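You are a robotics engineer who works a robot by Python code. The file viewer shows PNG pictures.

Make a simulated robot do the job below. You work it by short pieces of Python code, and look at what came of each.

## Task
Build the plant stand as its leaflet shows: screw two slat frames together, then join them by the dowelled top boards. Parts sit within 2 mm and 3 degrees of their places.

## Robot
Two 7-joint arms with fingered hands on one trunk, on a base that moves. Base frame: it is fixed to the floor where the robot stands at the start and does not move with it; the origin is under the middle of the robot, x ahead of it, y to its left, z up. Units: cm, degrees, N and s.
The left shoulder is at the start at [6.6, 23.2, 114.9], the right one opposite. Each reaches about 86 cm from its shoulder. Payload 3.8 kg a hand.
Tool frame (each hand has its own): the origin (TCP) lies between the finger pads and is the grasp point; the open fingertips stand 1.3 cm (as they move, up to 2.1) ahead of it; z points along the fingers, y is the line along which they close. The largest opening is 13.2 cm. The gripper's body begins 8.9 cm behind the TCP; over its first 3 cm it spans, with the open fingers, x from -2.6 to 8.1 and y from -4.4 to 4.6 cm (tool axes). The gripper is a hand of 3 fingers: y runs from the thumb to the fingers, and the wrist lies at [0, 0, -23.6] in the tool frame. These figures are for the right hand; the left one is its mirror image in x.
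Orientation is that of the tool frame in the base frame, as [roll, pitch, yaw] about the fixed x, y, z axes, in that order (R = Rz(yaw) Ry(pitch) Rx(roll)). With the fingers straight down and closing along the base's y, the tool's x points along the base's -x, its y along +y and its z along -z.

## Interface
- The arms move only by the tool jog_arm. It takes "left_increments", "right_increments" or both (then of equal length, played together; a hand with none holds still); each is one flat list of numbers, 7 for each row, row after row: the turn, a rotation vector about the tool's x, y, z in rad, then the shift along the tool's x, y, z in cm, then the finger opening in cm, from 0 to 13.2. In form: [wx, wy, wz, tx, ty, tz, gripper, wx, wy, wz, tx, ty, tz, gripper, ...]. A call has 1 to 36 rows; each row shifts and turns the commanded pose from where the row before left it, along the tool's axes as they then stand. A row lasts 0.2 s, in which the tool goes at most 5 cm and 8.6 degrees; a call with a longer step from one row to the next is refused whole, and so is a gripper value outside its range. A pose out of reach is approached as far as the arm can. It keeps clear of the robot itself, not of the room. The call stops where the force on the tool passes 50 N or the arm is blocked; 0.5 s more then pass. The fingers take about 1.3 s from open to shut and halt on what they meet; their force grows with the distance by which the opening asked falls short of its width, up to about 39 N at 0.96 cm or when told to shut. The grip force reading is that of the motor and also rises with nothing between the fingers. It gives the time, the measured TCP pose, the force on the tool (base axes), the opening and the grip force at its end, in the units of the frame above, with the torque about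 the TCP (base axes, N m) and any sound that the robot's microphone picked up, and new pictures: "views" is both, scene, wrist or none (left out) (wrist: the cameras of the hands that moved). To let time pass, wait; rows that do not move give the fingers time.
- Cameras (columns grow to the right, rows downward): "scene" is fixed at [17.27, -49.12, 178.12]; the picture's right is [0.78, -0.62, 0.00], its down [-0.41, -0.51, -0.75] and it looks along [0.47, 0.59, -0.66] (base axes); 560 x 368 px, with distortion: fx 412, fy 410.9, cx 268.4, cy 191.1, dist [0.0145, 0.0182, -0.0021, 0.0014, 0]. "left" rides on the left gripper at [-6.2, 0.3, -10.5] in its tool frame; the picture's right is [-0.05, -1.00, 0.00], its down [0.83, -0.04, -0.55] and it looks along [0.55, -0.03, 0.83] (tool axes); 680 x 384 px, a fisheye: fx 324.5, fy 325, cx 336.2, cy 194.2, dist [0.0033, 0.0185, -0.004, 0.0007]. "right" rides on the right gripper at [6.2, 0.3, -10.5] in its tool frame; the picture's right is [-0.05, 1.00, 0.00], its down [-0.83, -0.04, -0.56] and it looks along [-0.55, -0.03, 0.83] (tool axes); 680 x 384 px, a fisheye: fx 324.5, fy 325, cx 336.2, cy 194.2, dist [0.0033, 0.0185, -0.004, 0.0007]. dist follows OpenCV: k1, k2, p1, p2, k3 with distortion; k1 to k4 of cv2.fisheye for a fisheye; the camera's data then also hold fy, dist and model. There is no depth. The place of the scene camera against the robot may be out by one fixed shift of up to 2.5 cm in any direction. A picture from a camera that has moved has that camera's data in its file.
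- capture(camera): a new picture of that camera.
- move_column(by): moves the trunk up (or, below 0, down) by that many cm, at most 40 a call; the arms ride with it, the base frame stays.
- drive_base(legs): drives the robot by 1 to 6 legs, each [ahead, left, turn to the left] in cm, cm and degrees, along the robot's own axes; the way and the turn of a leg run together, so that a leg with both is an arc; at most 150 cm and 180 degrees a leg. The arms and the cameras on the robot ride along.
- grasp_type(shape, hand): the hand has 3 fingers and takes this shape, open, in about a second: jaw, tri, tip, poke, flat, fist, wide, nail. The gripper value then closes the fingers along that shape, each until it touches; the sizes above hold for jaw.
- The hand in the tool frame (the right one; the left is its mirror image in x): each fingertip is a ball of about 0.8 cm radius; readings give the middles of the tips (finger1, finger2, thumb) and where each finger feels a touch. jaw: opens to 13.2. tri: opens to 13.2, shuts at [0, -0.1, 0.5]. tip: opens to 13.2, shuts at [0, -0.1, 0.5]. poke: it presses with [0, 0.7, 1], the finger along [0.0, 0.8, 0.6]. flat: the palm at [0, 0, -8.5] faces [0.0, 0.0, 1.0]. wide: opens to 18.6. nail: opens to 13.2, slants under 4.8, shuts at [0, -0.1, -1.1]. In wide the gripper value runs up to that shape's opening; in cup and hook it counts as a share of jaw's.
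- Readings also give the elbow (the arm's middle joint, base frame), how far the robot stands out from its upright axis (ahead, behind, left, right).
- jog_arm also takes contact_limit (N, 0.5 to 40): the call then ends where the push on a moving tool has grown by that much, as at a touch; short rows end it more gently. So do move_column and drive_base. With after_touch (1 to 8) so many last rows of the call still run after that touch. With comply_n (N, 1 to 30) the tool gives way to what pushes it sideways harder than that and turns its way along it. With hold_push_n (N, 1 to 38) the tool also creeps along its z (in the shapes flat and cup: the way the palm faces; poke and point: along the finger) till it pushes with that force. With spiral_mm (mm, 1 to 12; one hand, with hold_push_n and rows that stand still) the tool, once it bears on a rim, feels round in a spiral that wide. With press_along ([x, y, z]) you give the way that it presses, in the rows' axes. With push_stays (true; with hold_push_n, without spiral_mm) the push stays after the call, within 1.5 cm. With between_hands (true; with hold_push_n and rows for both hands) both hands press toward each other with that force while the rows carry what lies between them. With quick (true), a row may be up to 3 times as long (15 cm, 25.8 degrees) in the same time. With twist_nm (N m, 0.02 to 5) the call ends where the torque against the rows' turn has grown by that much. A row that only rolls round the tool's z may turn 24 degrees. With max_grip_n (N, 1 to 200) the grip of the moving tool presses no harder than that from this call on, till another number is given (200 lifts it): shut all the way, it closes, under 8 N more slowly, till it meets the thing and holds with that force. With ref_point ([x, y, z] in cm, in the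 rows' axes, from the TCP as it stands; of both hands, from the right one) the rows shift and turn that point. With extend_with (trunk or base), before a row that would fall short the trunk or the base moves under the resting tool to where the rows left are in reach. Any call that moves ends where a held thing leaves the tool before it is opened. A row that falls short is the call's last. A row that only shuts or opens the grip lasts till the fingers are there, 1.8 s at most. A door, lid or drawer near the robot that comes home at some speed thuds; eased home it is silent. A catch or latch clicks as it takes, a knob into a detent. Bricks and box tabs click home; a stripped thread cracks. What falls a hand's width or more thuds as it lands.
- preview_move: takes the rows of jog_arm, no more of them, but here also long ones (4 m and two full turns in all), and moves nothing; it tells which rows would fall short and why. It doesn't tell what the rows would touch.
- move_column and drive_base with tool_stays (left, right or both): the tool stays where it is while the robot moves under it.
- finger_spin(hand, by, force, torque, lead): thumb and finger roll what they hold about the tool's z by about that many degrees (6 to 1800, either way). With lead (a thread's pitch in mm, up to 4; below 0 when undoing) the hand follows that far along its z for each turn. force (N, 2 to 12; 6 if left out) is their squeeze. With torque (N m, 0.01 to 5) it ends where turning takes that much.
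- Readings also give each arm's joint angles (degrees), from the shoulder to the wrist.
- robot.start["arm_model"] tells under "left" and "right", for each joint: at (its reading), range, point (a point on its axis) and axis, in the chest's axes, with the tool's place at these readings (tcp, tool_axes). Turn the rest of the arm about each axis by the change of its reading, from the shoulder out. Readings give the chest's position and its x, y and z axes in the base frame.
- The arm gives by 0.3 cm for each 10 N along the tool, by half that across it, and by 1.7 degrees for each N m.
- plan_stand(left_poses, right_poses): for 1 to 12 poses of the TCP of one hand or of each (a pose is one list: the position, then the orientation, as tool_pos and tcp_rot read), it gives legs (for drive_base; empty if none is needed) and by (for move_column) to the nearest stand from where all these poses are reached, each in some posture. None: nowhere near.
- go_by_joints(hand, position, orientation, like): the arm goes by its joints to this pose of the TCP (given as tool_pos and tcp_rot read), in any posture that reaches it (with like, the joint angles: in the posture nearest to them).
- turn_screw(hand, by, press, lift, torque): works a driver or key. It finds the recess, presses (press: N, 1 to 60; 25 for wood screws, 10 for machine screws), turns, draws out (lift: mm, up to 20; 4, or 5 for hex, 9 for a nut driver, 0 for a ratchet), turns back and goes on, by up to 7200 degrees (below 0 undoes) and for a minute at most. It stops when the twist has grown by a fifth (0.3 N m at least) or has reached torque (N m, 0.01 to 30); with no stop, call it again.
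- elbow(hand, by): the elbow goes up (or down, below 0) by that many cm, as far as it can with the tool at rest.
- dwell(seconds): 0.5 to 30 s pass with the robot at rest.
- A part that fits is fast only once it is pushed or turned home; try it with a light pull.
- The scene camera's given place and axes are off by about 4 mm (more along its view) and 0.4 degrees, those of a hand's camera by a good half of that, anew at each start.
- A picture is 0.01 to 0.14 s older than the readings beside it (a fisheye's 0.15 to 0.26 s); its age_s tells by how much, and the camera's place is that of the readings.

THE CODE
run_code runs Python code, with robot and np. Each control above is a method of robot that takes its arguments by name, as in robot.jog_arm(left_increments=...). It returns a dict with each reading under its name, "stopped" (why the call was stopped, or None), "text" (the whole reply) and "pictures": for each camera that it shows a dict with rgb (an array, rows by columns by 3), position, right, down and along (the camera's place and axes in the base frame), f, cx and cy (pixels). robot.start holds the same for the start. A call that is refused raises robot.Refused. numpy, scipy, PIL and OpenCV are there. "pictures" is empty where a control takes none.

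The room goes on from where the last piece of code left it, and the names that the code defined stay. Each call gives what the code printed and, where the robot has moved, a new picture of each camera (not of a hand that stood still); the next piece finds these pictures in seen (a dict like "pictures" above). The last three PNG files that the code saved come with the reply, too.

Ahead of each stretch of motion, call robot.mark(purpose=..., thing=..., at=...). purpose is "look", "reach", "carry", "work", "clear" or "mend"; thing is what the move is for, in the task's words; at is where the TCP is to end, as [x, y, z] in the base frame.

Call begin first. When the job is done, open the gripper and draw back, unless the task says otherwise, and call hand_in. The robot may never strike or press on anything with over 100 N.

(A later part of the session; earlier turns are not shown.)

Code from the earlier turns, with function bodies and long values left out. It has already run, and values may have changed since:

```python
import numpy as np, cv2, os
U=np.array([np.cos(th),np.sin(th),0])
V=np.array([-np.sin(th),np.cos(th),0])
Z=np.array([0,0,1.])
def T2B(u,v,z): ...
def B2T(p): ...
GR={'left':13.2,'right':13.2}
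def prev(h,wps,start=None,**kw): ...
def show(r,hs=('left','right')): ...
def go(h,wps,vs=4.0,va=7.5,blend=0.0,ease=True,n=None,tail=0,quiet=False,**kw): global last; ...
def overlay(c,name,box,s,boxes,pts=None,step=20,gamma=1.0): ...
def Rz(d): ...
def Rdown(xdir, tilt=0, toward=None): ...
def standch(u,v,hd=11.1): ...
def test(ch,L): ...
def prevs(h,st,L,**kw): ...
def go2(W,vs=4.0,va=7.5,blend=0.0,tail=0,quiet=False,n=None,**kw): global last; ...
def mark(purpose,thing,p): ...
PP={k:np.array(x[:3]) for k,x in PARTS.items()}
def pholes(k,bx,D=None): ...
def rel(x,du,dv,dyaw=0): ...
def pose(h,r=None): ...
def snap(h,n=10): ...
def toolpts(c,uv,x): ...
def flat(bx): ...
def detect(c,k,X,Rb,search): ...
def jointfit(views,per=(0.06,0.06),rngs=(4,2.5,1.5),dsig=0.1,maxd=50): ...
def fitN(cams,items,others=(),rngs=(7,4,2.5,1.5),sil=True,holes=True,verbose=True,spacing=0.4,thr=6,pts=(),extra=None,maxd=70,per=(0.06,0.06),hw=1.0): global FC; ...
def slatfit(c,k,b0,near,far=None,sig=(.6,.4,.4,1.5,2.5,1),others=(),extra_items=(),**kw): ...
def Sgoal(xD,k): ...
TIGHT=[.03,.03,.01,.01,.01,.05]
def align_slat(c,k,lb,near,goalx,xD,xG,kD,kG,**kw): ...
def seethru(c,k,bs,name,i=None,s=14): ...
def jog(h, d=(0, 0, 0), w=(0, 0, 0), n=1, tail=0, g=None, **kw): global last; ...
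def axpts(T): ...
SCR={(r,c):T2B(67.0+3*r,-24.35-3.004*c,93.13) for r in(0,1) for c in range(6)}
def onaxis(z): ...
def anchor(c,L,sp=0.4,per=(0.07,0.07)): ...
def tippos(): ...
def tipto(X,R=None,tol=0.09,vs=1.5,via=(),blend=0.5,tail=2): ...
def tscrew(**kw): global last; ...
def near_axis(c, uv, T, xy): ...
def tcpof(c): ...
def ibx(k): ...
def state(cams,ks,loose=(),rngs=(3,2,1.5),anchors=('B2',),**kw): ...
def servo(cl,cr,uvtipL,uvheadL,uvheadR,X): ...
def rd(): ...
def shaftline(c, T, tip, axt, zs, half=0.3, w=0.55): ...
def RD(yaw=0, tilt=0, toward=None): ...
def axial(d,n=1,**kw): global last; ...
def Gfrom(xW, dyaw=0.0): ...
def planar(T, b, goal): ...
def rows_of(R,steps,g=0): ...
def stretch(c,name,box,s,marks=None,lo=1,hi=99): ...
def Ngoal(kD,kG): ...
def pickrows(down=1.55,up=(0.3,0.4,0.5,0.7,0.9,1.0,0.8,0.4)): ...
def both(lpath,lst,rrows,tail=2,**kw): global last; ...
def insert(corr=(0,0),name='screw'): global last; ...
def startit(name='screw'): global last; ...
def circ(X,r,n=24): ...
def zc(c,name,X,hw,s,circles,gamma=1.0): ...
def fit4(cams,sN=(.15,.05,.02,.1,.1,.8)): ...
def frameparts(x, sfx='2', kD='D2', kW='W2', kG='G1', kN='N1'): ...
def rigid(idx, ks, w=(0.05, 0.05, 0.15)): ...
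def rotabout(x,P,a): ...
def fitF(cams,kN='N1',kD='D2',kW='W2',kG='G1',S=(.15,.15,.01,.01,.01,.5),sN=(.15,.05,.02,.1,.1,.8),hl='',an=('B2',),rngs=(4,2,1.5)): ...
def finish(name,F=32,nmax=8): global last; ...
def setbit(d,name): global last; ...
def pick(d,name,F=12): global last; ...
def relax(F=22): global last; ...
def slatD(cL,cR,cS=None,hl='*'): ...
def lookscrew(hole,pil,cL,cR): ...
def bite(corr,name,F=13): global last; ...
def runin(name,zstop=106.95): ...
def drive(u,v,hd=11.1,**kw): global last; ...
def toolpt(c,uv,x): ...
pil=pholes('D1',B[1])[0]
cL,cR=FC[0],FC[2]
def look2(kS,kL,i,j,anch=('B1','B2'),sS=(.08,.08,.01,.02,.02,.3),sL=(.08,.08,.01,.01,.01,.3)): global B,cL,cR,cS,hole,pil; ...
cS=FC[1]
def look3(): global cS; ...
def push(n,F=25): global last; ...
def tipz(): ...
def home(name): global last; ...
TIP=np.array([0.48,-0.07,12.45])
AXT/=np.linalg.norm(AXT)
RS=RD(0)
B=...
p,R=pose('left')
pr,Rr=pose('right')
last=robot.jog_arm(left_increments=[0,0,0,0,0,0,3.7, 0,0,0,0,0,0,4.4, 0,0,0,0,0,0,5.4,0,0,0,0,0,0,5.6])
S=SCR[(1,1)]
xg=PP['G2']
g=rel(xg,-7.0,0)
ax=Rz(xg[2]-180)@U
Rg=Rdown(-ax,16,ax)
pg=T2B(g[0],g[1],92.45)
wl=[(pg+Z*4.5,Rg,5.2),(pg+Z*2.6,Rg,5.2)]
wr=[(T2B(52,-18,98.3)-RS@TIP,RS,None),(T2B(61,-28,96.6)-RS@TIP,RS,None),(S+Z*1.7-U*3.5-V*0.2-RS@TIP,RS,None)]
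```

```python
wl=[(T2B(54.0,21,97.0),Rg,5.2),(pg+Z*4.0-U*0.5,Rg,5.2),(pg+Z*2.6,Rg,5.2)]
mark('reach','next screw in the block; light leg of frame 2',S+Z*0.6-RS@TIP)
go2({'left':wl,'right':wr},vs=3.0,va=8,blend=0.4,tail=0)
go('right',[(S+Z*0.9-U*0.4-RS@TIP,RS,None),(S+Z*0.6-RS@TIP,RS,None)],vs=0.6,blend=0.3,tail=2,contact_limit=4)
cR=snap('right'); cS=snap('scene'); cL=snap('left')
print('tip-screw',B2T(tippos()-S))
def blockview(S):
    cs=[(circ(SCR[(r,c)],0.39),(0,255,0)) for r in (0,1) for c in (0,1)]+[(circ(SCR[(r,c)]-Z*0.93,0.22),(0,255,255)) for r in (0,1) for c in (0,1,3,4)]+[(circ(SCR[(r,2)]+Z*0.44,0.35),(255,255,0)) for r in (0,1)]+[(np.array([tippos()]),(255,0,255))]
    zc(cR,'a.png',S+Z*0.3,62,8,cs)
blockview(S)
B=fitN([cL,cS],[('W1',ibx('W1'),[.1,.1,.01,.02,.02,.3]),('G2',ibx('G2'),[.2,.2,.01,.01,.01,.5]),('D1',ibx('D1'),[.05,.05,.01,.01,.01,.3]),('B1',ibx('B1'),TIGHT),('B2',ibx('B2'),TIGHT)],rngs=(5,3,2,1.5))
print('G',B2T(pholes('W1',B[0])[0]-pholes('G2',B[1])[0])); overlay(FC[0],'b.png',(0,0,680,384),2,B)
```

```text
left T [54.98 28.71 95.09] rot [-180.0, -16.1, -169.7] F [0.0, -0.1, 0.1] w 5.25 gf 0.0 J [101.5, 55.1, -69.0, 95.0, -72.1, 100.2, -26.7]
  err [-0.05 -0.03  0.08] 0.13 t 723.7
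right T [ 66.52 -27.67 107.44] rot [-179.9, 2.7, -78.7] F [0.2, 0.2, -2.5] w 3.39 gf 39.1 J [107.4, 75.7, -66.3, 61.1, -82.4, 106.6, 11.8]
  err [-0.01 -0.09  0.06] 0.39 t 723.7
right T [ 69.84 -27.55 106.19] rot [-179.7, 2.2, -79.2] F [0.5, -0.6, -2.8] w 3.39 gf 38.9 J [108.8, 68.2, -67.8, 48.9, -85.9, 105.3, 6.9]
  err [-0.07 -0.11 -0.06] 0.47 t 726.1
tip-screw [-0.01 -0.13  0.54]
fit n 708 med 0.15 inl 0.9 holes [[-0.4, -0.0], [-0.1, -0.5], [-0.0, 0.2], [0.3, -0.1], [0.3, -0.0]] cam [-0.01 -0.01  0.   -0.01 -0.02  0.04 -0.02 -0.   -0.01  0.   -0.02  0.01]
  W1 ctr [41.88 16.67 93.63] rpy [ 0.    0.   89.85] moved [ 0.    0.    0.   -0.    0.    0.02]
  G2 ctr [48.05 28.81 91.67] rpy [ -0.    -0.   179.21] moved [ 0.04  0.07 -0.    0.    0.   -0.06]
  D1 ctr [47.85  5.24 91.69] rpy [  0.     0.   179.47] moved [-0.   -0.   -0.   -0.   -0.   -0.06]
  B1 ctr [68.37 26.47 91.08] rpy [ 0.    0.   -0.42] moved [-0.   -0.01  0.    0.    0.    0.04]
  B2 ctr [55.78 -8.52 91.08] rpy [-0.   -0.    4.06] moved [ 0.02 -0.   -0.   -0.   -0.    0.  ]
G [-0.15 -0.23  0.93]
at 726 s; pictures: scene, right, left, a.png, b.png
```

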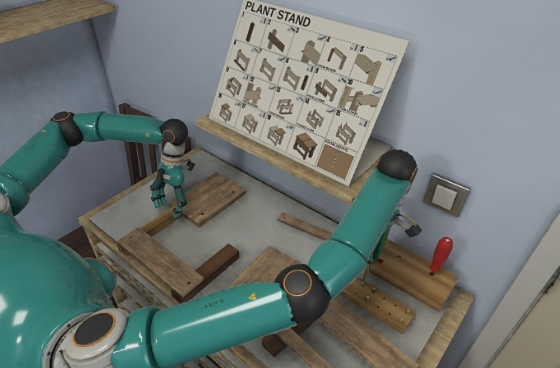

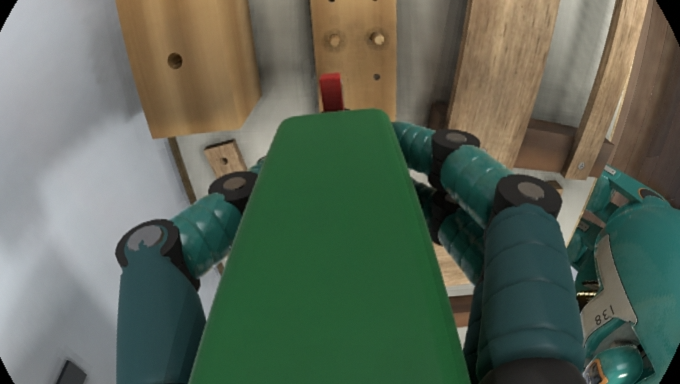

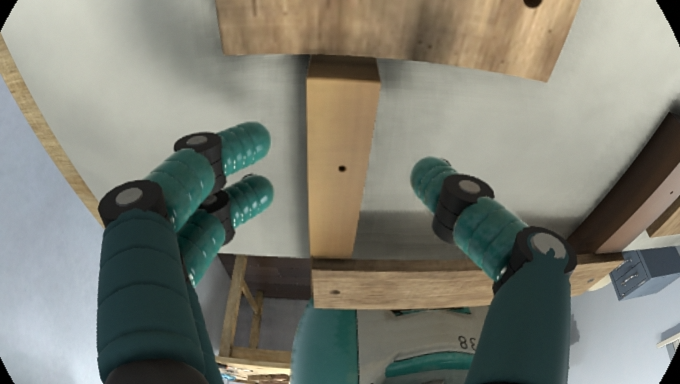

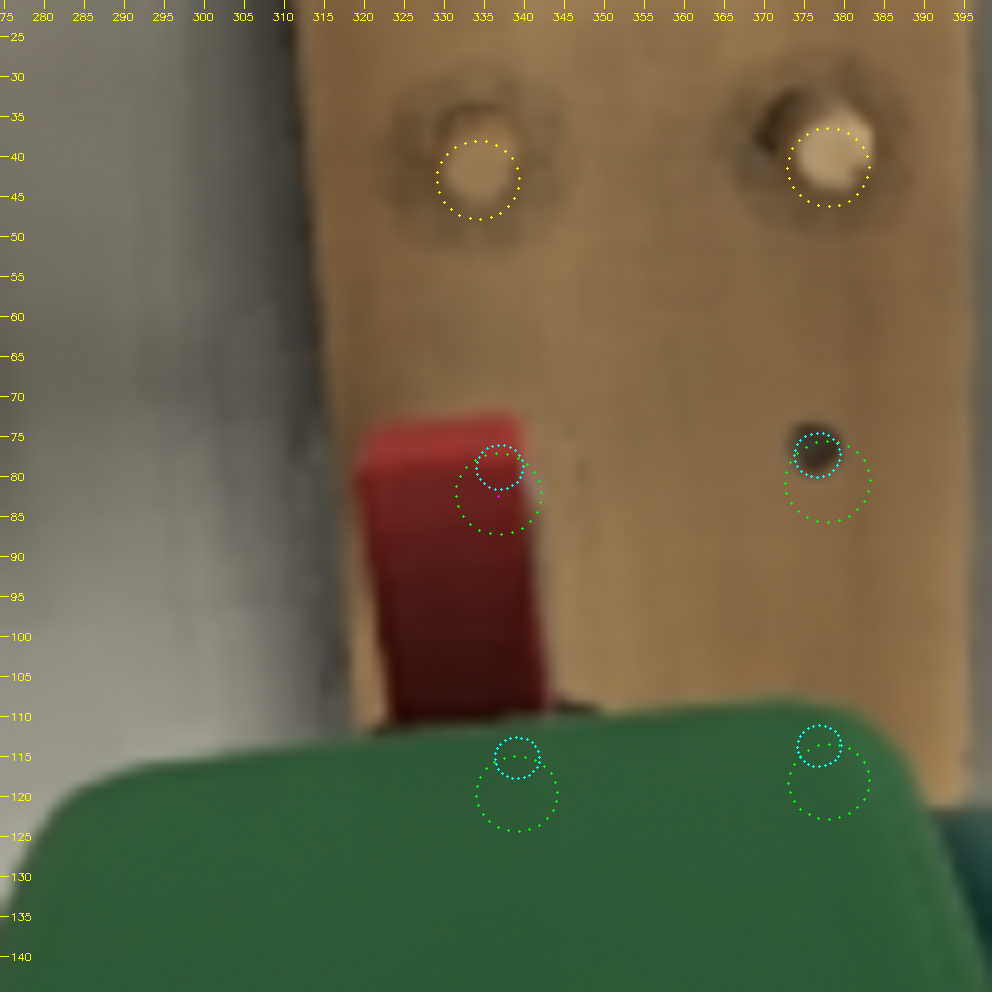

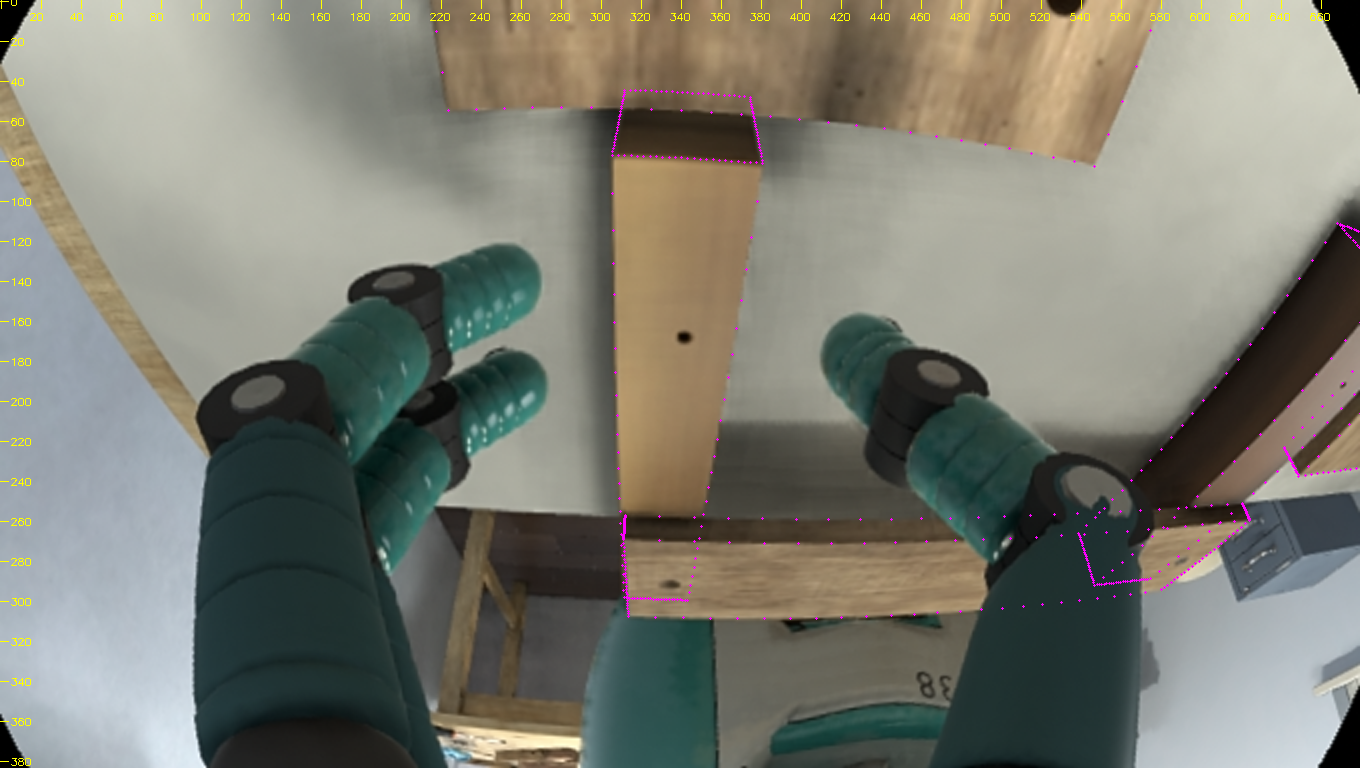

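```python
PP['G2']=flat(B[1]); PP['W1']=flat(B[0])
def pick(d,name,F=11):
    global last
    p,R=pose('right'); mark('work',name+' (take it on the bit)',p+T2B(d[0],d[1],-1))
    last=robot.jog_arm(right_increments=rows_of(R,[(d[0]*.6,d[1]*.6,-0.2),(d[0]*.4,d[1]*.4,-0.2)]+[(0,0,-0.2)]*2+[(0,0,0)]*3),hold_push_n=F,press_along=[float(a) for a in AXT]); rd()
    for i in range(3):
        print('tip z',tipz().round(2))
        if tipz()<92.97 or last['stopped']: break
        push(2,F+1)
    return tipz()<92.97
def draw(name,side=(-1,-0.1)):
    global last
    p,R=pose('right'); mark('carry',name,p+Z*4); rows=[]
    for d in (0.25,0.4,0.6,0.7,0.6): rows+=[0,0,0]+[float(a) for a in -AXT*d]+[0]
    rows+=rows_of(R,[(side[0]*a,side[1]*a,b) for a,b in ((.3,.7),(.7,.5),(.9,.3),(.5,.1),(0,0),(0,0))])
    last=robot.jog_arm(right_increments=rows); rd()
ok=pick((0.08,0.05),'screw 6'); print(ok)
if ok:
    draw('screw 6'); cR=snap('right'); blockview(S)
```

```text
t 727.6 z 105.34 F [-1.1, -1.2, 7.5] M [-0.1, 0.08, 0.02] None None []
tip z 92.88
True
t 730.0 z 109.11 F [0.0, 0.4, -3.7] M [0.0, -0.02, 0.0] None None []
at 730 s; pictures: scene, right, a.png
```

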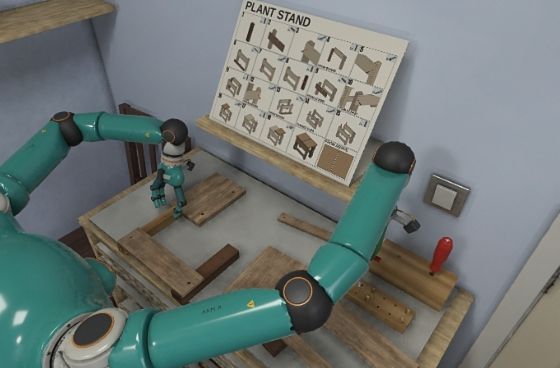

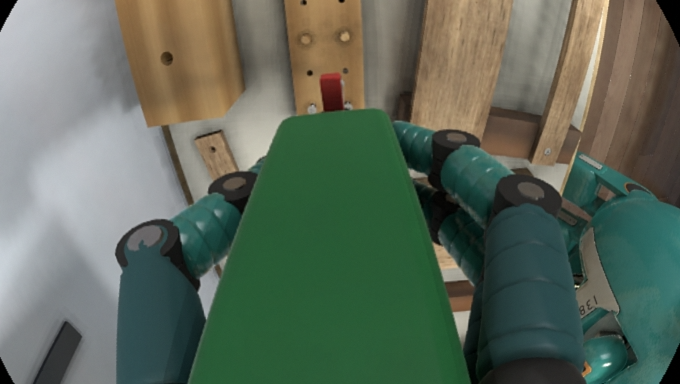

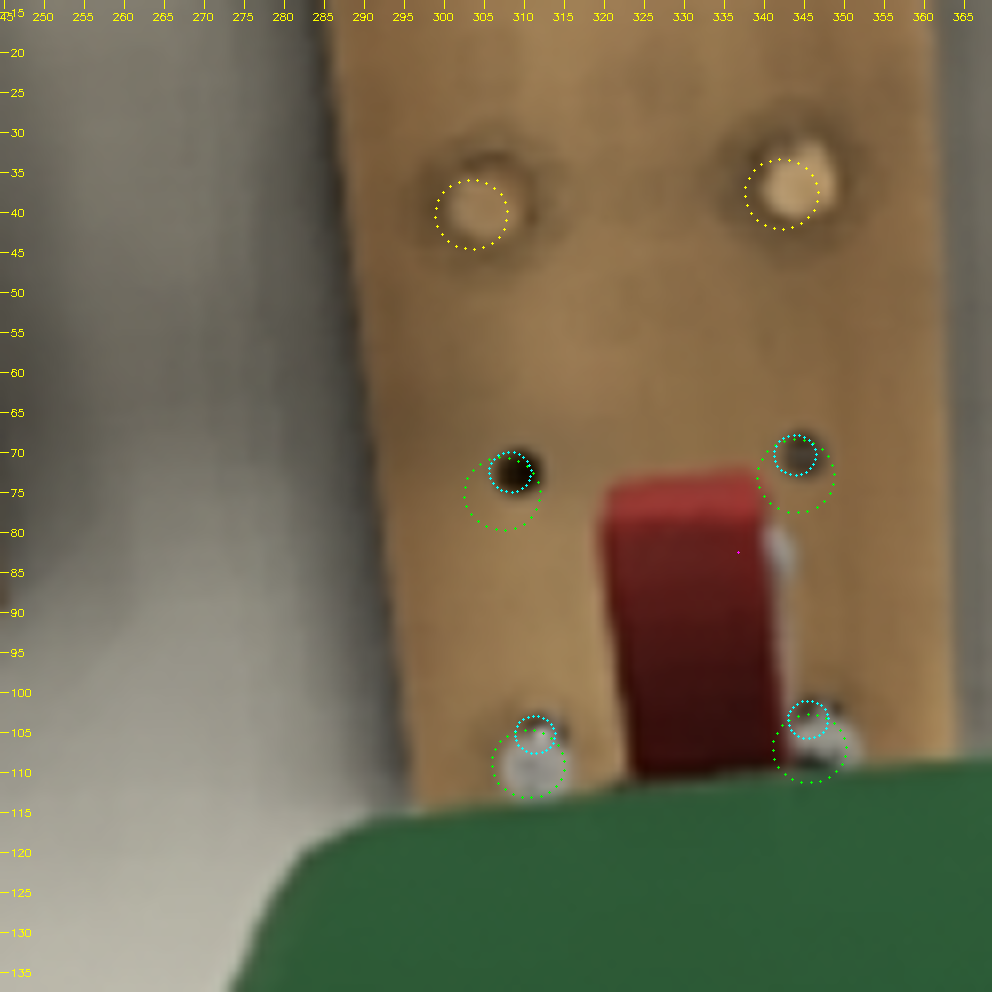

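```python
TIP=np.array([0.48,0.04,12.45]); STIP=TIP+2.35*AXT
hole=pholes('W1',ibx('W1'))[0]; X=hole+Z*0.75
xg=PP['G2']; g=rel(xg,-7.0,0); ax=Rz(xg[2]-180)@U; Rg=Rdown(-ax,16,ax); pg=T2B(g[0],g[1],92.45)
wr=[(T2B(57,-27,96.3)-RS@STIP,RS,None),(T2B(45,-5,96.8)-RS@STIP,RS,None),(T2B(42,20,96.3)-RS@STIP,RS,None),(X+Z*0.7-RS@STIP,RS,None),(X-RS@STIP,RS,None)]
t=prev('right',wr,vs=3); print(t)
if t.startswith('every'):
    mark('carry','screw 6',X-RS@STIP)
    go2({'right':wr,'left':[(pg,Rg,4.4)]},vs=3.2,blend=0.5,tail=1)
    mark('work','light leg of frame 2 (hold it)',pg)
    last=robot.jog_arm(left_increments=[0,0,0,0,0,0,3.4, 0,0,0,0,0,0,2.9, 0,0,0,0,0,0,2.4, 0,0,0,0,0,0,1.6,0,0,0,0,0,0,1.6],max_grip_n=35); GR['left']=1.6; show(last,('left',)); print(last['left_fingertips'])
    look2('W1','G2',0,0,anch=('B1','D1'),sL=(.2,.2,.03,.3,.3,1),sS=(.1,.1,.02,.05,.05,.4)); overlay(cR,'c.png',(130,20,430,140),4,B[:2])
```

```text
every row is in reach
right fingertips at the last pose, as now bent (base frame): [[33.7, 34.4, 109.1], [33.0, 36.7, 109.3], [38.1, 36.5, 109.4]]
right T [ 41.95  28.47 109.71] rot [180.0, 2.6, -78.8] F [-0.3, 0.1, -2.8] w 3.39 gf 38.6 J [135.3, 23.6, -69.0, 91.3, -64.4, 92.5, 100.2]
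  err [0.04 0.05 0.01] 0.25 t 735.6
left T [55.24 28.83 92.45] rot [-180.0, -16.1, -169.7] F [1.2, 0.3, -0.5] w 4.24 gf 0.1 J [99.5, 54.7, -69.9, 94.9, -74.3, 98.4, -27.6]
  err [0.23 0.06 0.02] 0.15 t 735.6
left T [55.24 28.85 92.43] rot [-180.0, -16.1, -169.6] F [0.1, 0.0, -0.1] w 2.6 gf 35.3 J [99.4, 54.7, -69.9, 94.9, -74.3, 98.4, -27.5]
[[-1.23, 1.87, 0.4], [1.18, 1.88, 0.41], [-0.01, -1.8, 0.28]]
W1 [41.83 16.65 90.08] G2 [ 48.07  28.86 179.9 ] hole [41.81 28.45 94.07] hole-pil [-0.27 -0.23  0.95]
hole px L [[337.01 327.8 ]] R [[341.11  70.15]]
at 738 s; pictures: scene, right, left, a.png, b.png, c.png
```

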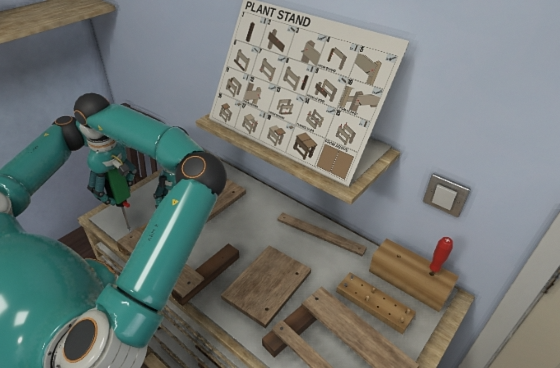

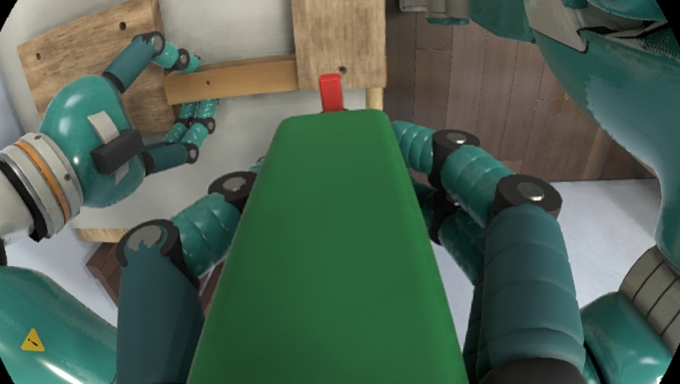

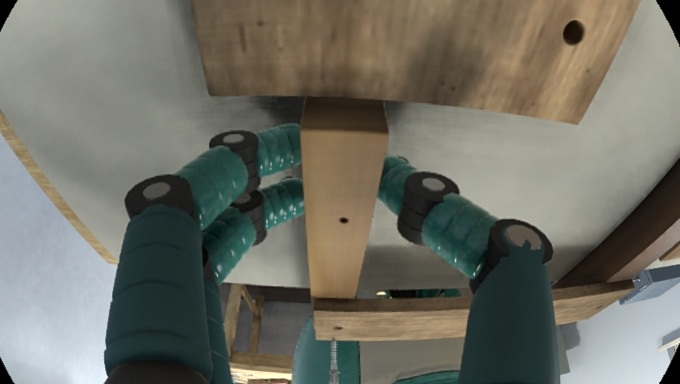

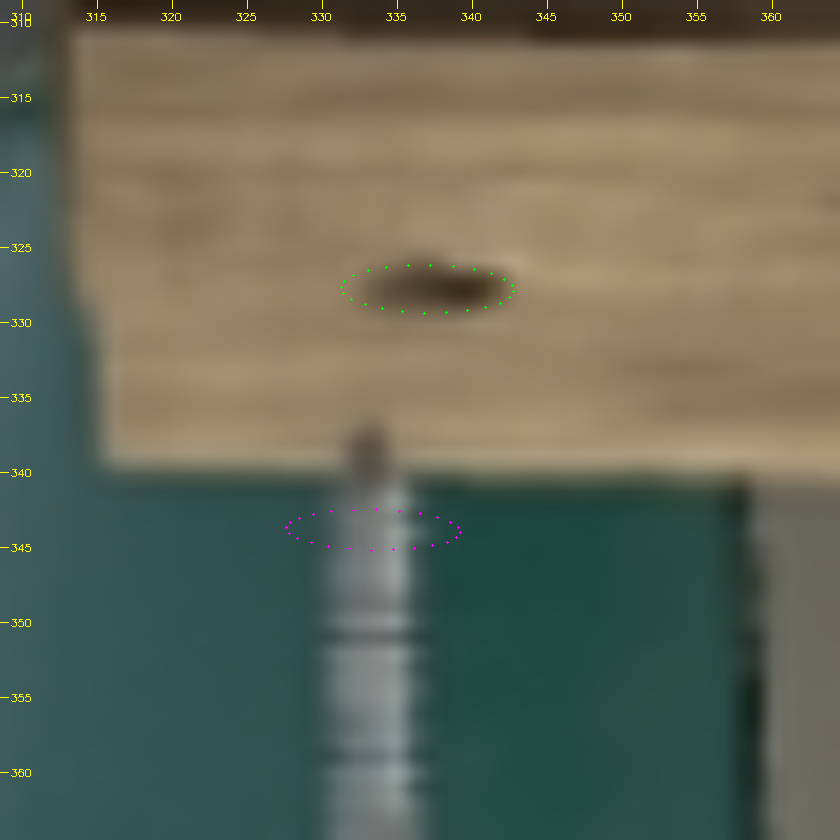

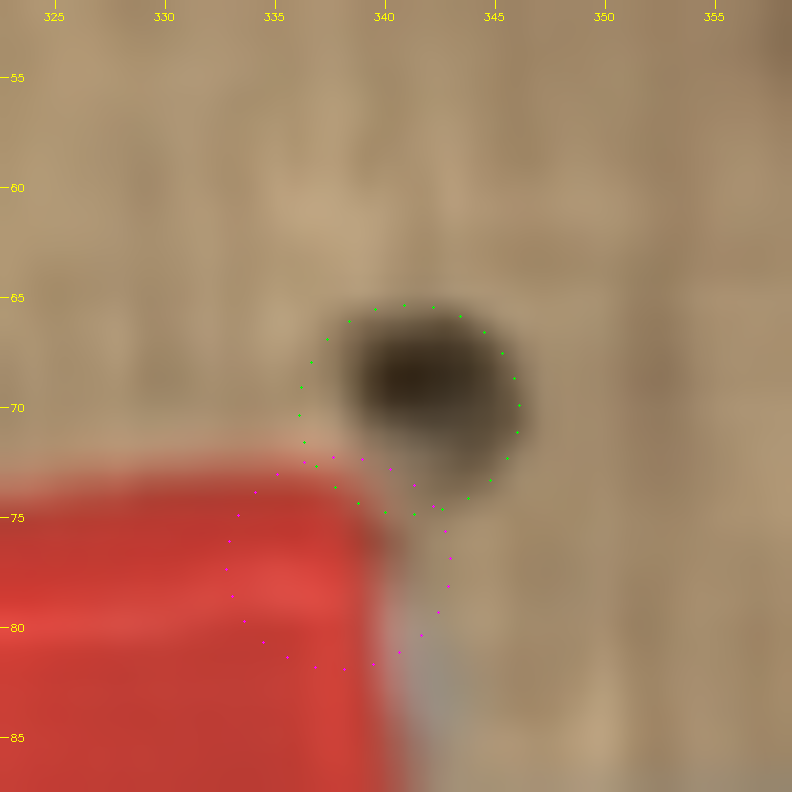

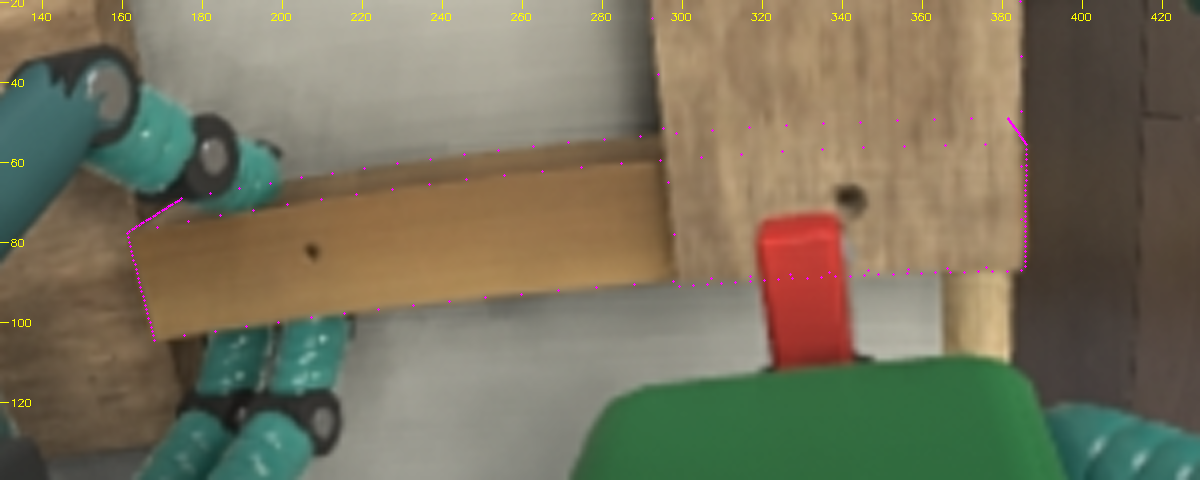

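```python
PP['W1']=flat(B[0]); PP['G2']=flat(B[1]); p,R=pose('left'); P0=pil.copy(); sh=T2B(-0.24,-0.23,0); da=-0.35
pl=P0+Rz(da)@(p-P0)+sh; d=B2T(pl-p); pr,Rr=pose('right')
rl=[float(a) for a in np.r_[R.T@(np.radians(da)*Z)/2,R.T@(pl-p)/2,1.6]]*2+[0,0,0,0,0,0,1.6]*2
rr=rows_of(Rr,[(-0.11,-0.13,-0.12)]*2+[(0,0,0)]*2)
last=robot.jog_arm(left_increments=rl,right_increments=rr); show(last)
PP['G2']=rotabout(PP['G2'],B2T(P0),da)+[-0.24,-0.23,0]
look2('W1','G2',0,0,anch=('B1','D1'),sL=(.15,.15,.03,.3,.3,.6),sS=(.1,.1,.02,.05,.05,.4)); overlay(cR,'c.png',(130,20,430,140),4,B[:2]); print(B2T(tippos()-hole))
```

```text
left T [55.02 28.52 92.41] rot [179.9, -16.1, -169.7] F [-0.4, 0.7, -0.3] w 2.57 gf 34.6 J [99.5, 54.4, -69.9, 95.3, -74.3, 98.2, -26.9]
right T [ 41.87  28.25 109.51] rot [180.0, 2.6, -78.8] F [0.3, 0.5, -2.4] w 3.39 gf 39.1 J [135.1, 24.1, -69.0, 92.4, -64.4, 92.3, 100.7]
W1 [41.8  16.64 90.04] G2 [ 47.86  28.6  179.45] hole [41.79 28.44 94.07] hole-pil [-0.07 -0.03  0.96]
hole px L [[332.71 327.51]] R [[339.41  73.89]]
[-0.01 -0.15  2.93]
at 739 s; pictures: scene, right, left, a.png, b.png, c.png
```

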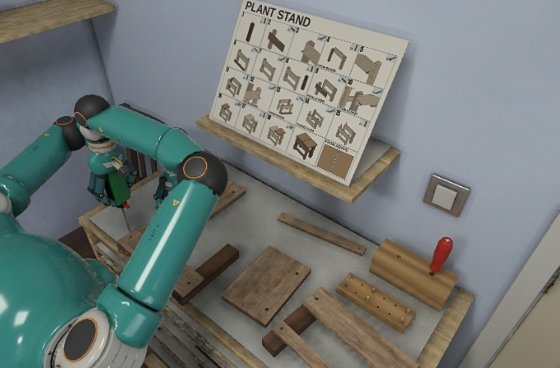

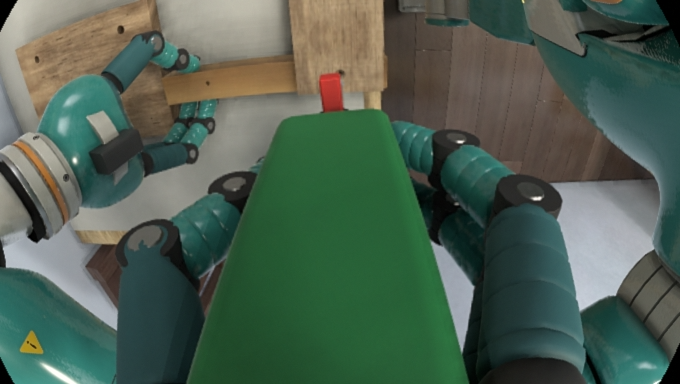

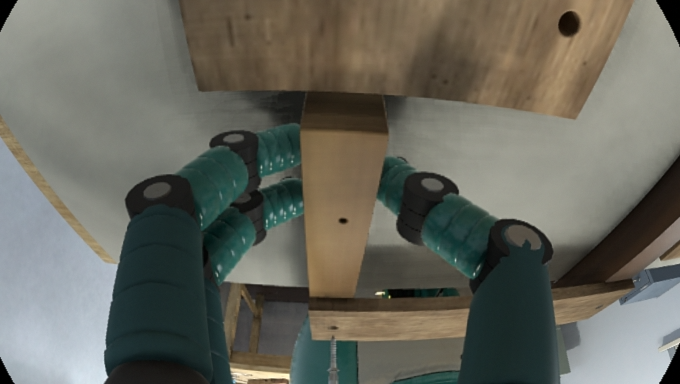

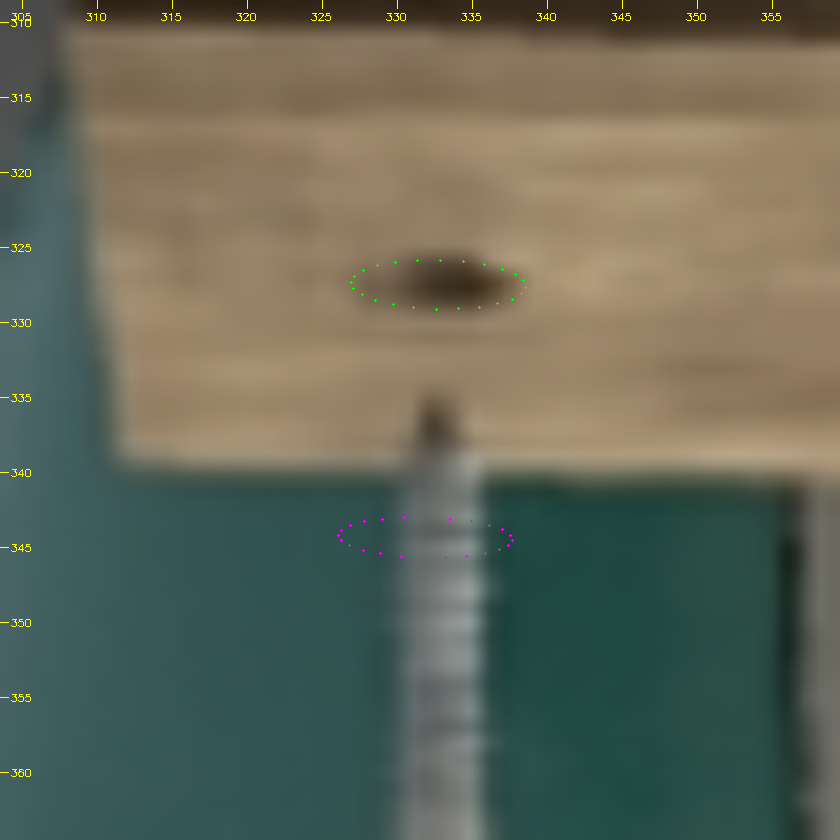

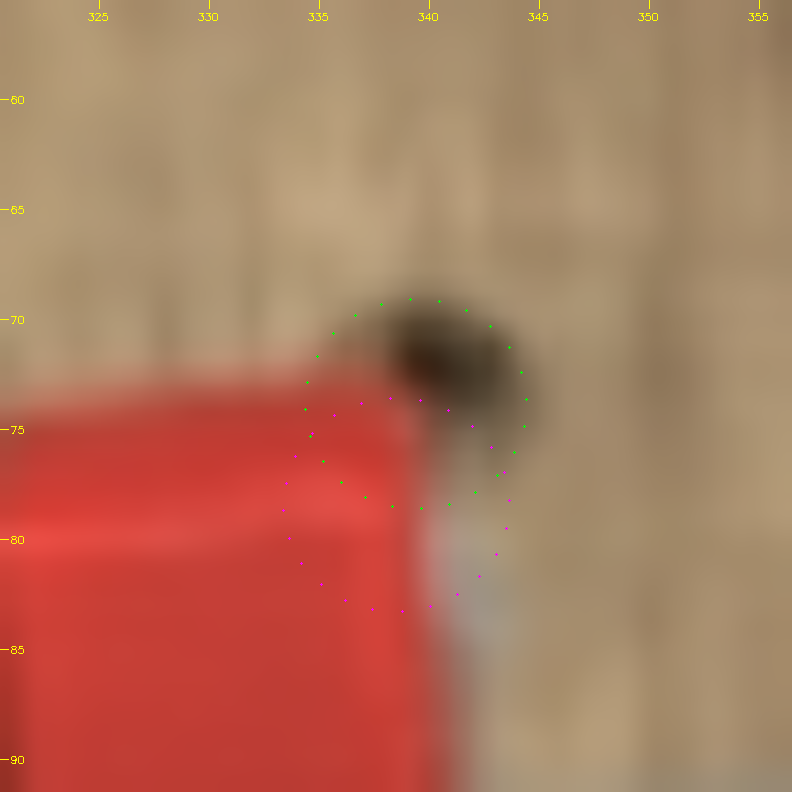

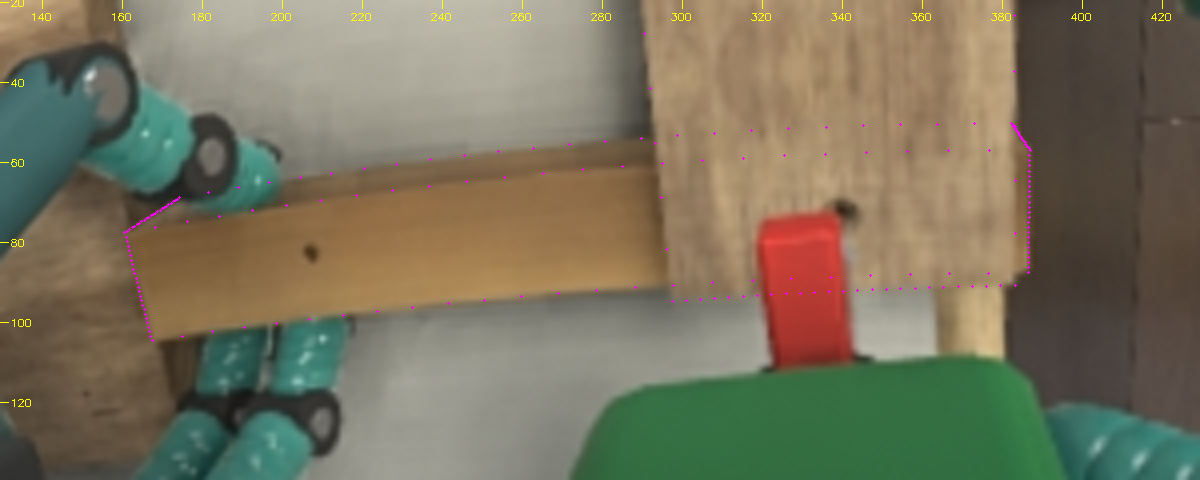

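```python
PP['W1']=flat(B[0]); PP['G2']=flat(B[1]); p,R=pose('left'); pr,Rr=pose('right')
mark('carry','screw 6 (into its hole)',pr-Z*1.7)
st=[(-0.03,0,-0.2),(0,0,-0.25),(0,0,-0.3),(0,0,-0.3)]+[(0,0,-0.2)]*7
last=robot.jog_arm(left_increments=rows_of(R,[(-0.08,-0.02,0)]+[(0,0,0)]*10,1.6),right_increments=rows_of(Rr,st),contact_limit=4); rd(); print('tip z',tipz())
LK=('W1','G2',0,0,('B1','D1')); look3(); show(last)
```

```text
t 740.3 z 108.76 F [-0.3, -0.3, -3.0] M [-0.01, 0.01, 0.02] None stopped in row 6 (right hand): the force on the tool changed by as much as was asked; the commanded pose now lies on the row's line, as far along as the tool got []
tip z 96.3008552244557
W1 [41.78 16.64 90.21] G2 [ 47.76  28.58 179.77] hole [41.74 28.43 94.06] hole-pil [-0.03  0.02  0.92]
hole px L [[333.01 327.22]] R [[340.14  76.86]]
tip-pilot [-0.01 -0.22  3.05]
STOPPED stopped in row 6 (right hand): the force on the tool changed by as much as was asked; the commanded pose now lies on the row's line, as far along as the tool got
left T [54.99 28.52 92.48] rot [179.9, -16.1, -169.6] F [-0.4, 0.2, 0.0] w 2.57 gf 34.6 J [99.4, 54.5, -69.9, 95.6, -74.3, 98.2, -26.7]
right T [ 41.84  28.12 108.76] rot [179.9, 2.3, -79.0] F [-0.3, -0.3, -3.0] w 3.37 gf 38.7 J [134.4, 24.1, -69.5, 93.3, -65.1, 91.5, 101.1]
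at 740 s; pictures: scene, right, a.png, b.png, c.png
```

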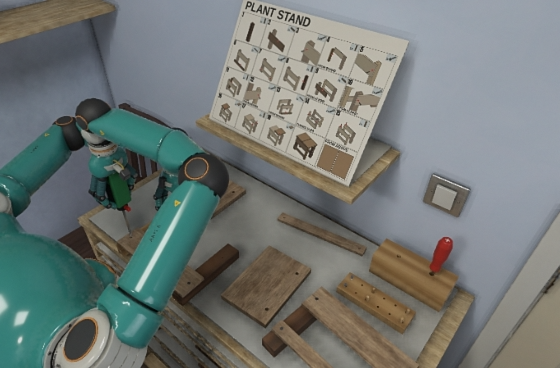

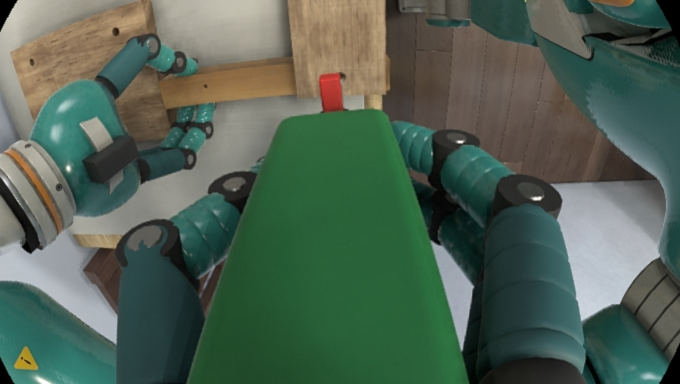

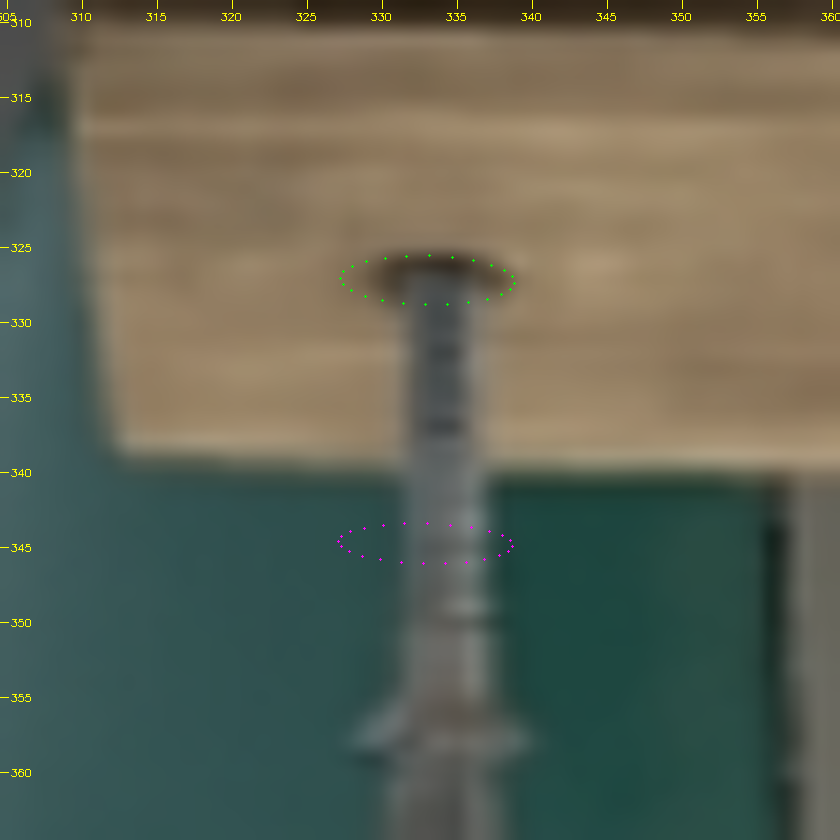

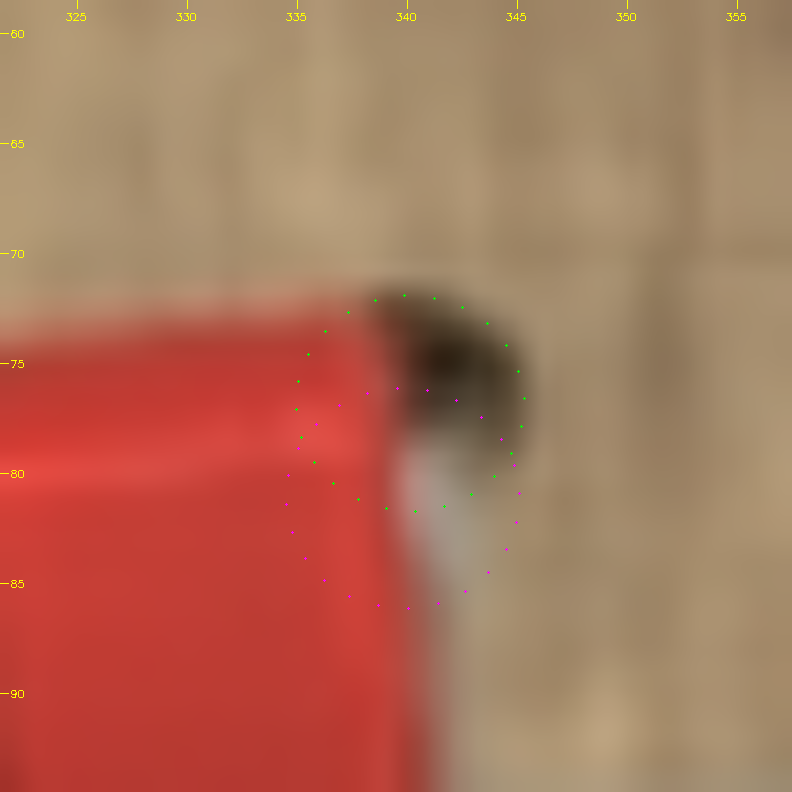

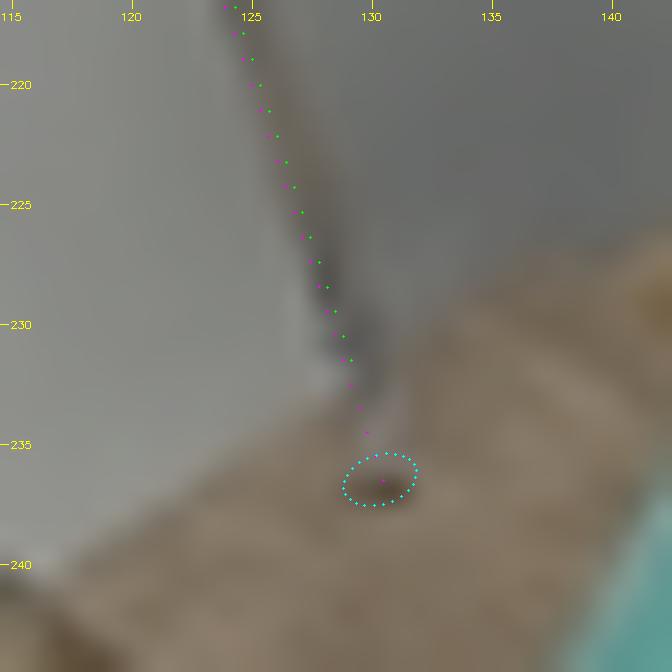

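```python
print(last['time_s'])
PP['W1']=flat(B[0]); PP['G2']=flat(B[1]); pr,Rr=pose('right')
mark('carry','screw 6 (into its hole)',pr-Z*1.1)
st=[(-0.09,0.04,0.04),(-0.08,0.04,0),(0,0,-0.1),(0,0,-0.15)]+[(0,0,-0.2)]*7
last=robot.jog_arm(right_increments=rows_of(Rr,st),contact_limit=4); rd(); print('tip z',tipz())
look3(); show(last)
```

```text
740.3
t 742.8 z 107.63 F [-1.0, -0.9, -1.9] M [0.06, 0.0, 0.03] None stopped in row 10 (right hand): the force on the tool changed by as much as was asked; the commanded pose now lies on the row's line, as far along as the tool got []
tip z 95.17100102644004
W1 [41.78 16.62 90.22] G2 [ 47.75  28.58 179.86] hole [41.74 28.42 94.06] hole-pil [-0.02  0.02  0.93]
hole px L [[333.16 327.22]] R [[338.04  78.95]]
tip-pilot [-0.16 -0.15  2.06]
STOPPED stopped in row 10 (right hand): the force on the tool changed by as much as was asked; the commanded pose now lies on the row's line, as far along as the tool got
left T [54.99 28.53 92.47] rot [179.9, -16.1, -169.6] F [-0.2, -0.2, 0.4] w 2.57 gf 34.8 J [99.4, 54.5, -69.9, 95.6, -74.3, 98.2, -26.7]
right T [ 41.76  28.28 107.63] rot [179.9, 2.5, -78.9] F [-1.0, -0.9, -1.9] w 3.37 gf 39.0 J [133.8, 23.8, -70.0, 94.3, -65.8, 90.5, 101.8]
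at 743 s; pictures: scene, right, a.png, b.png, c.png
```

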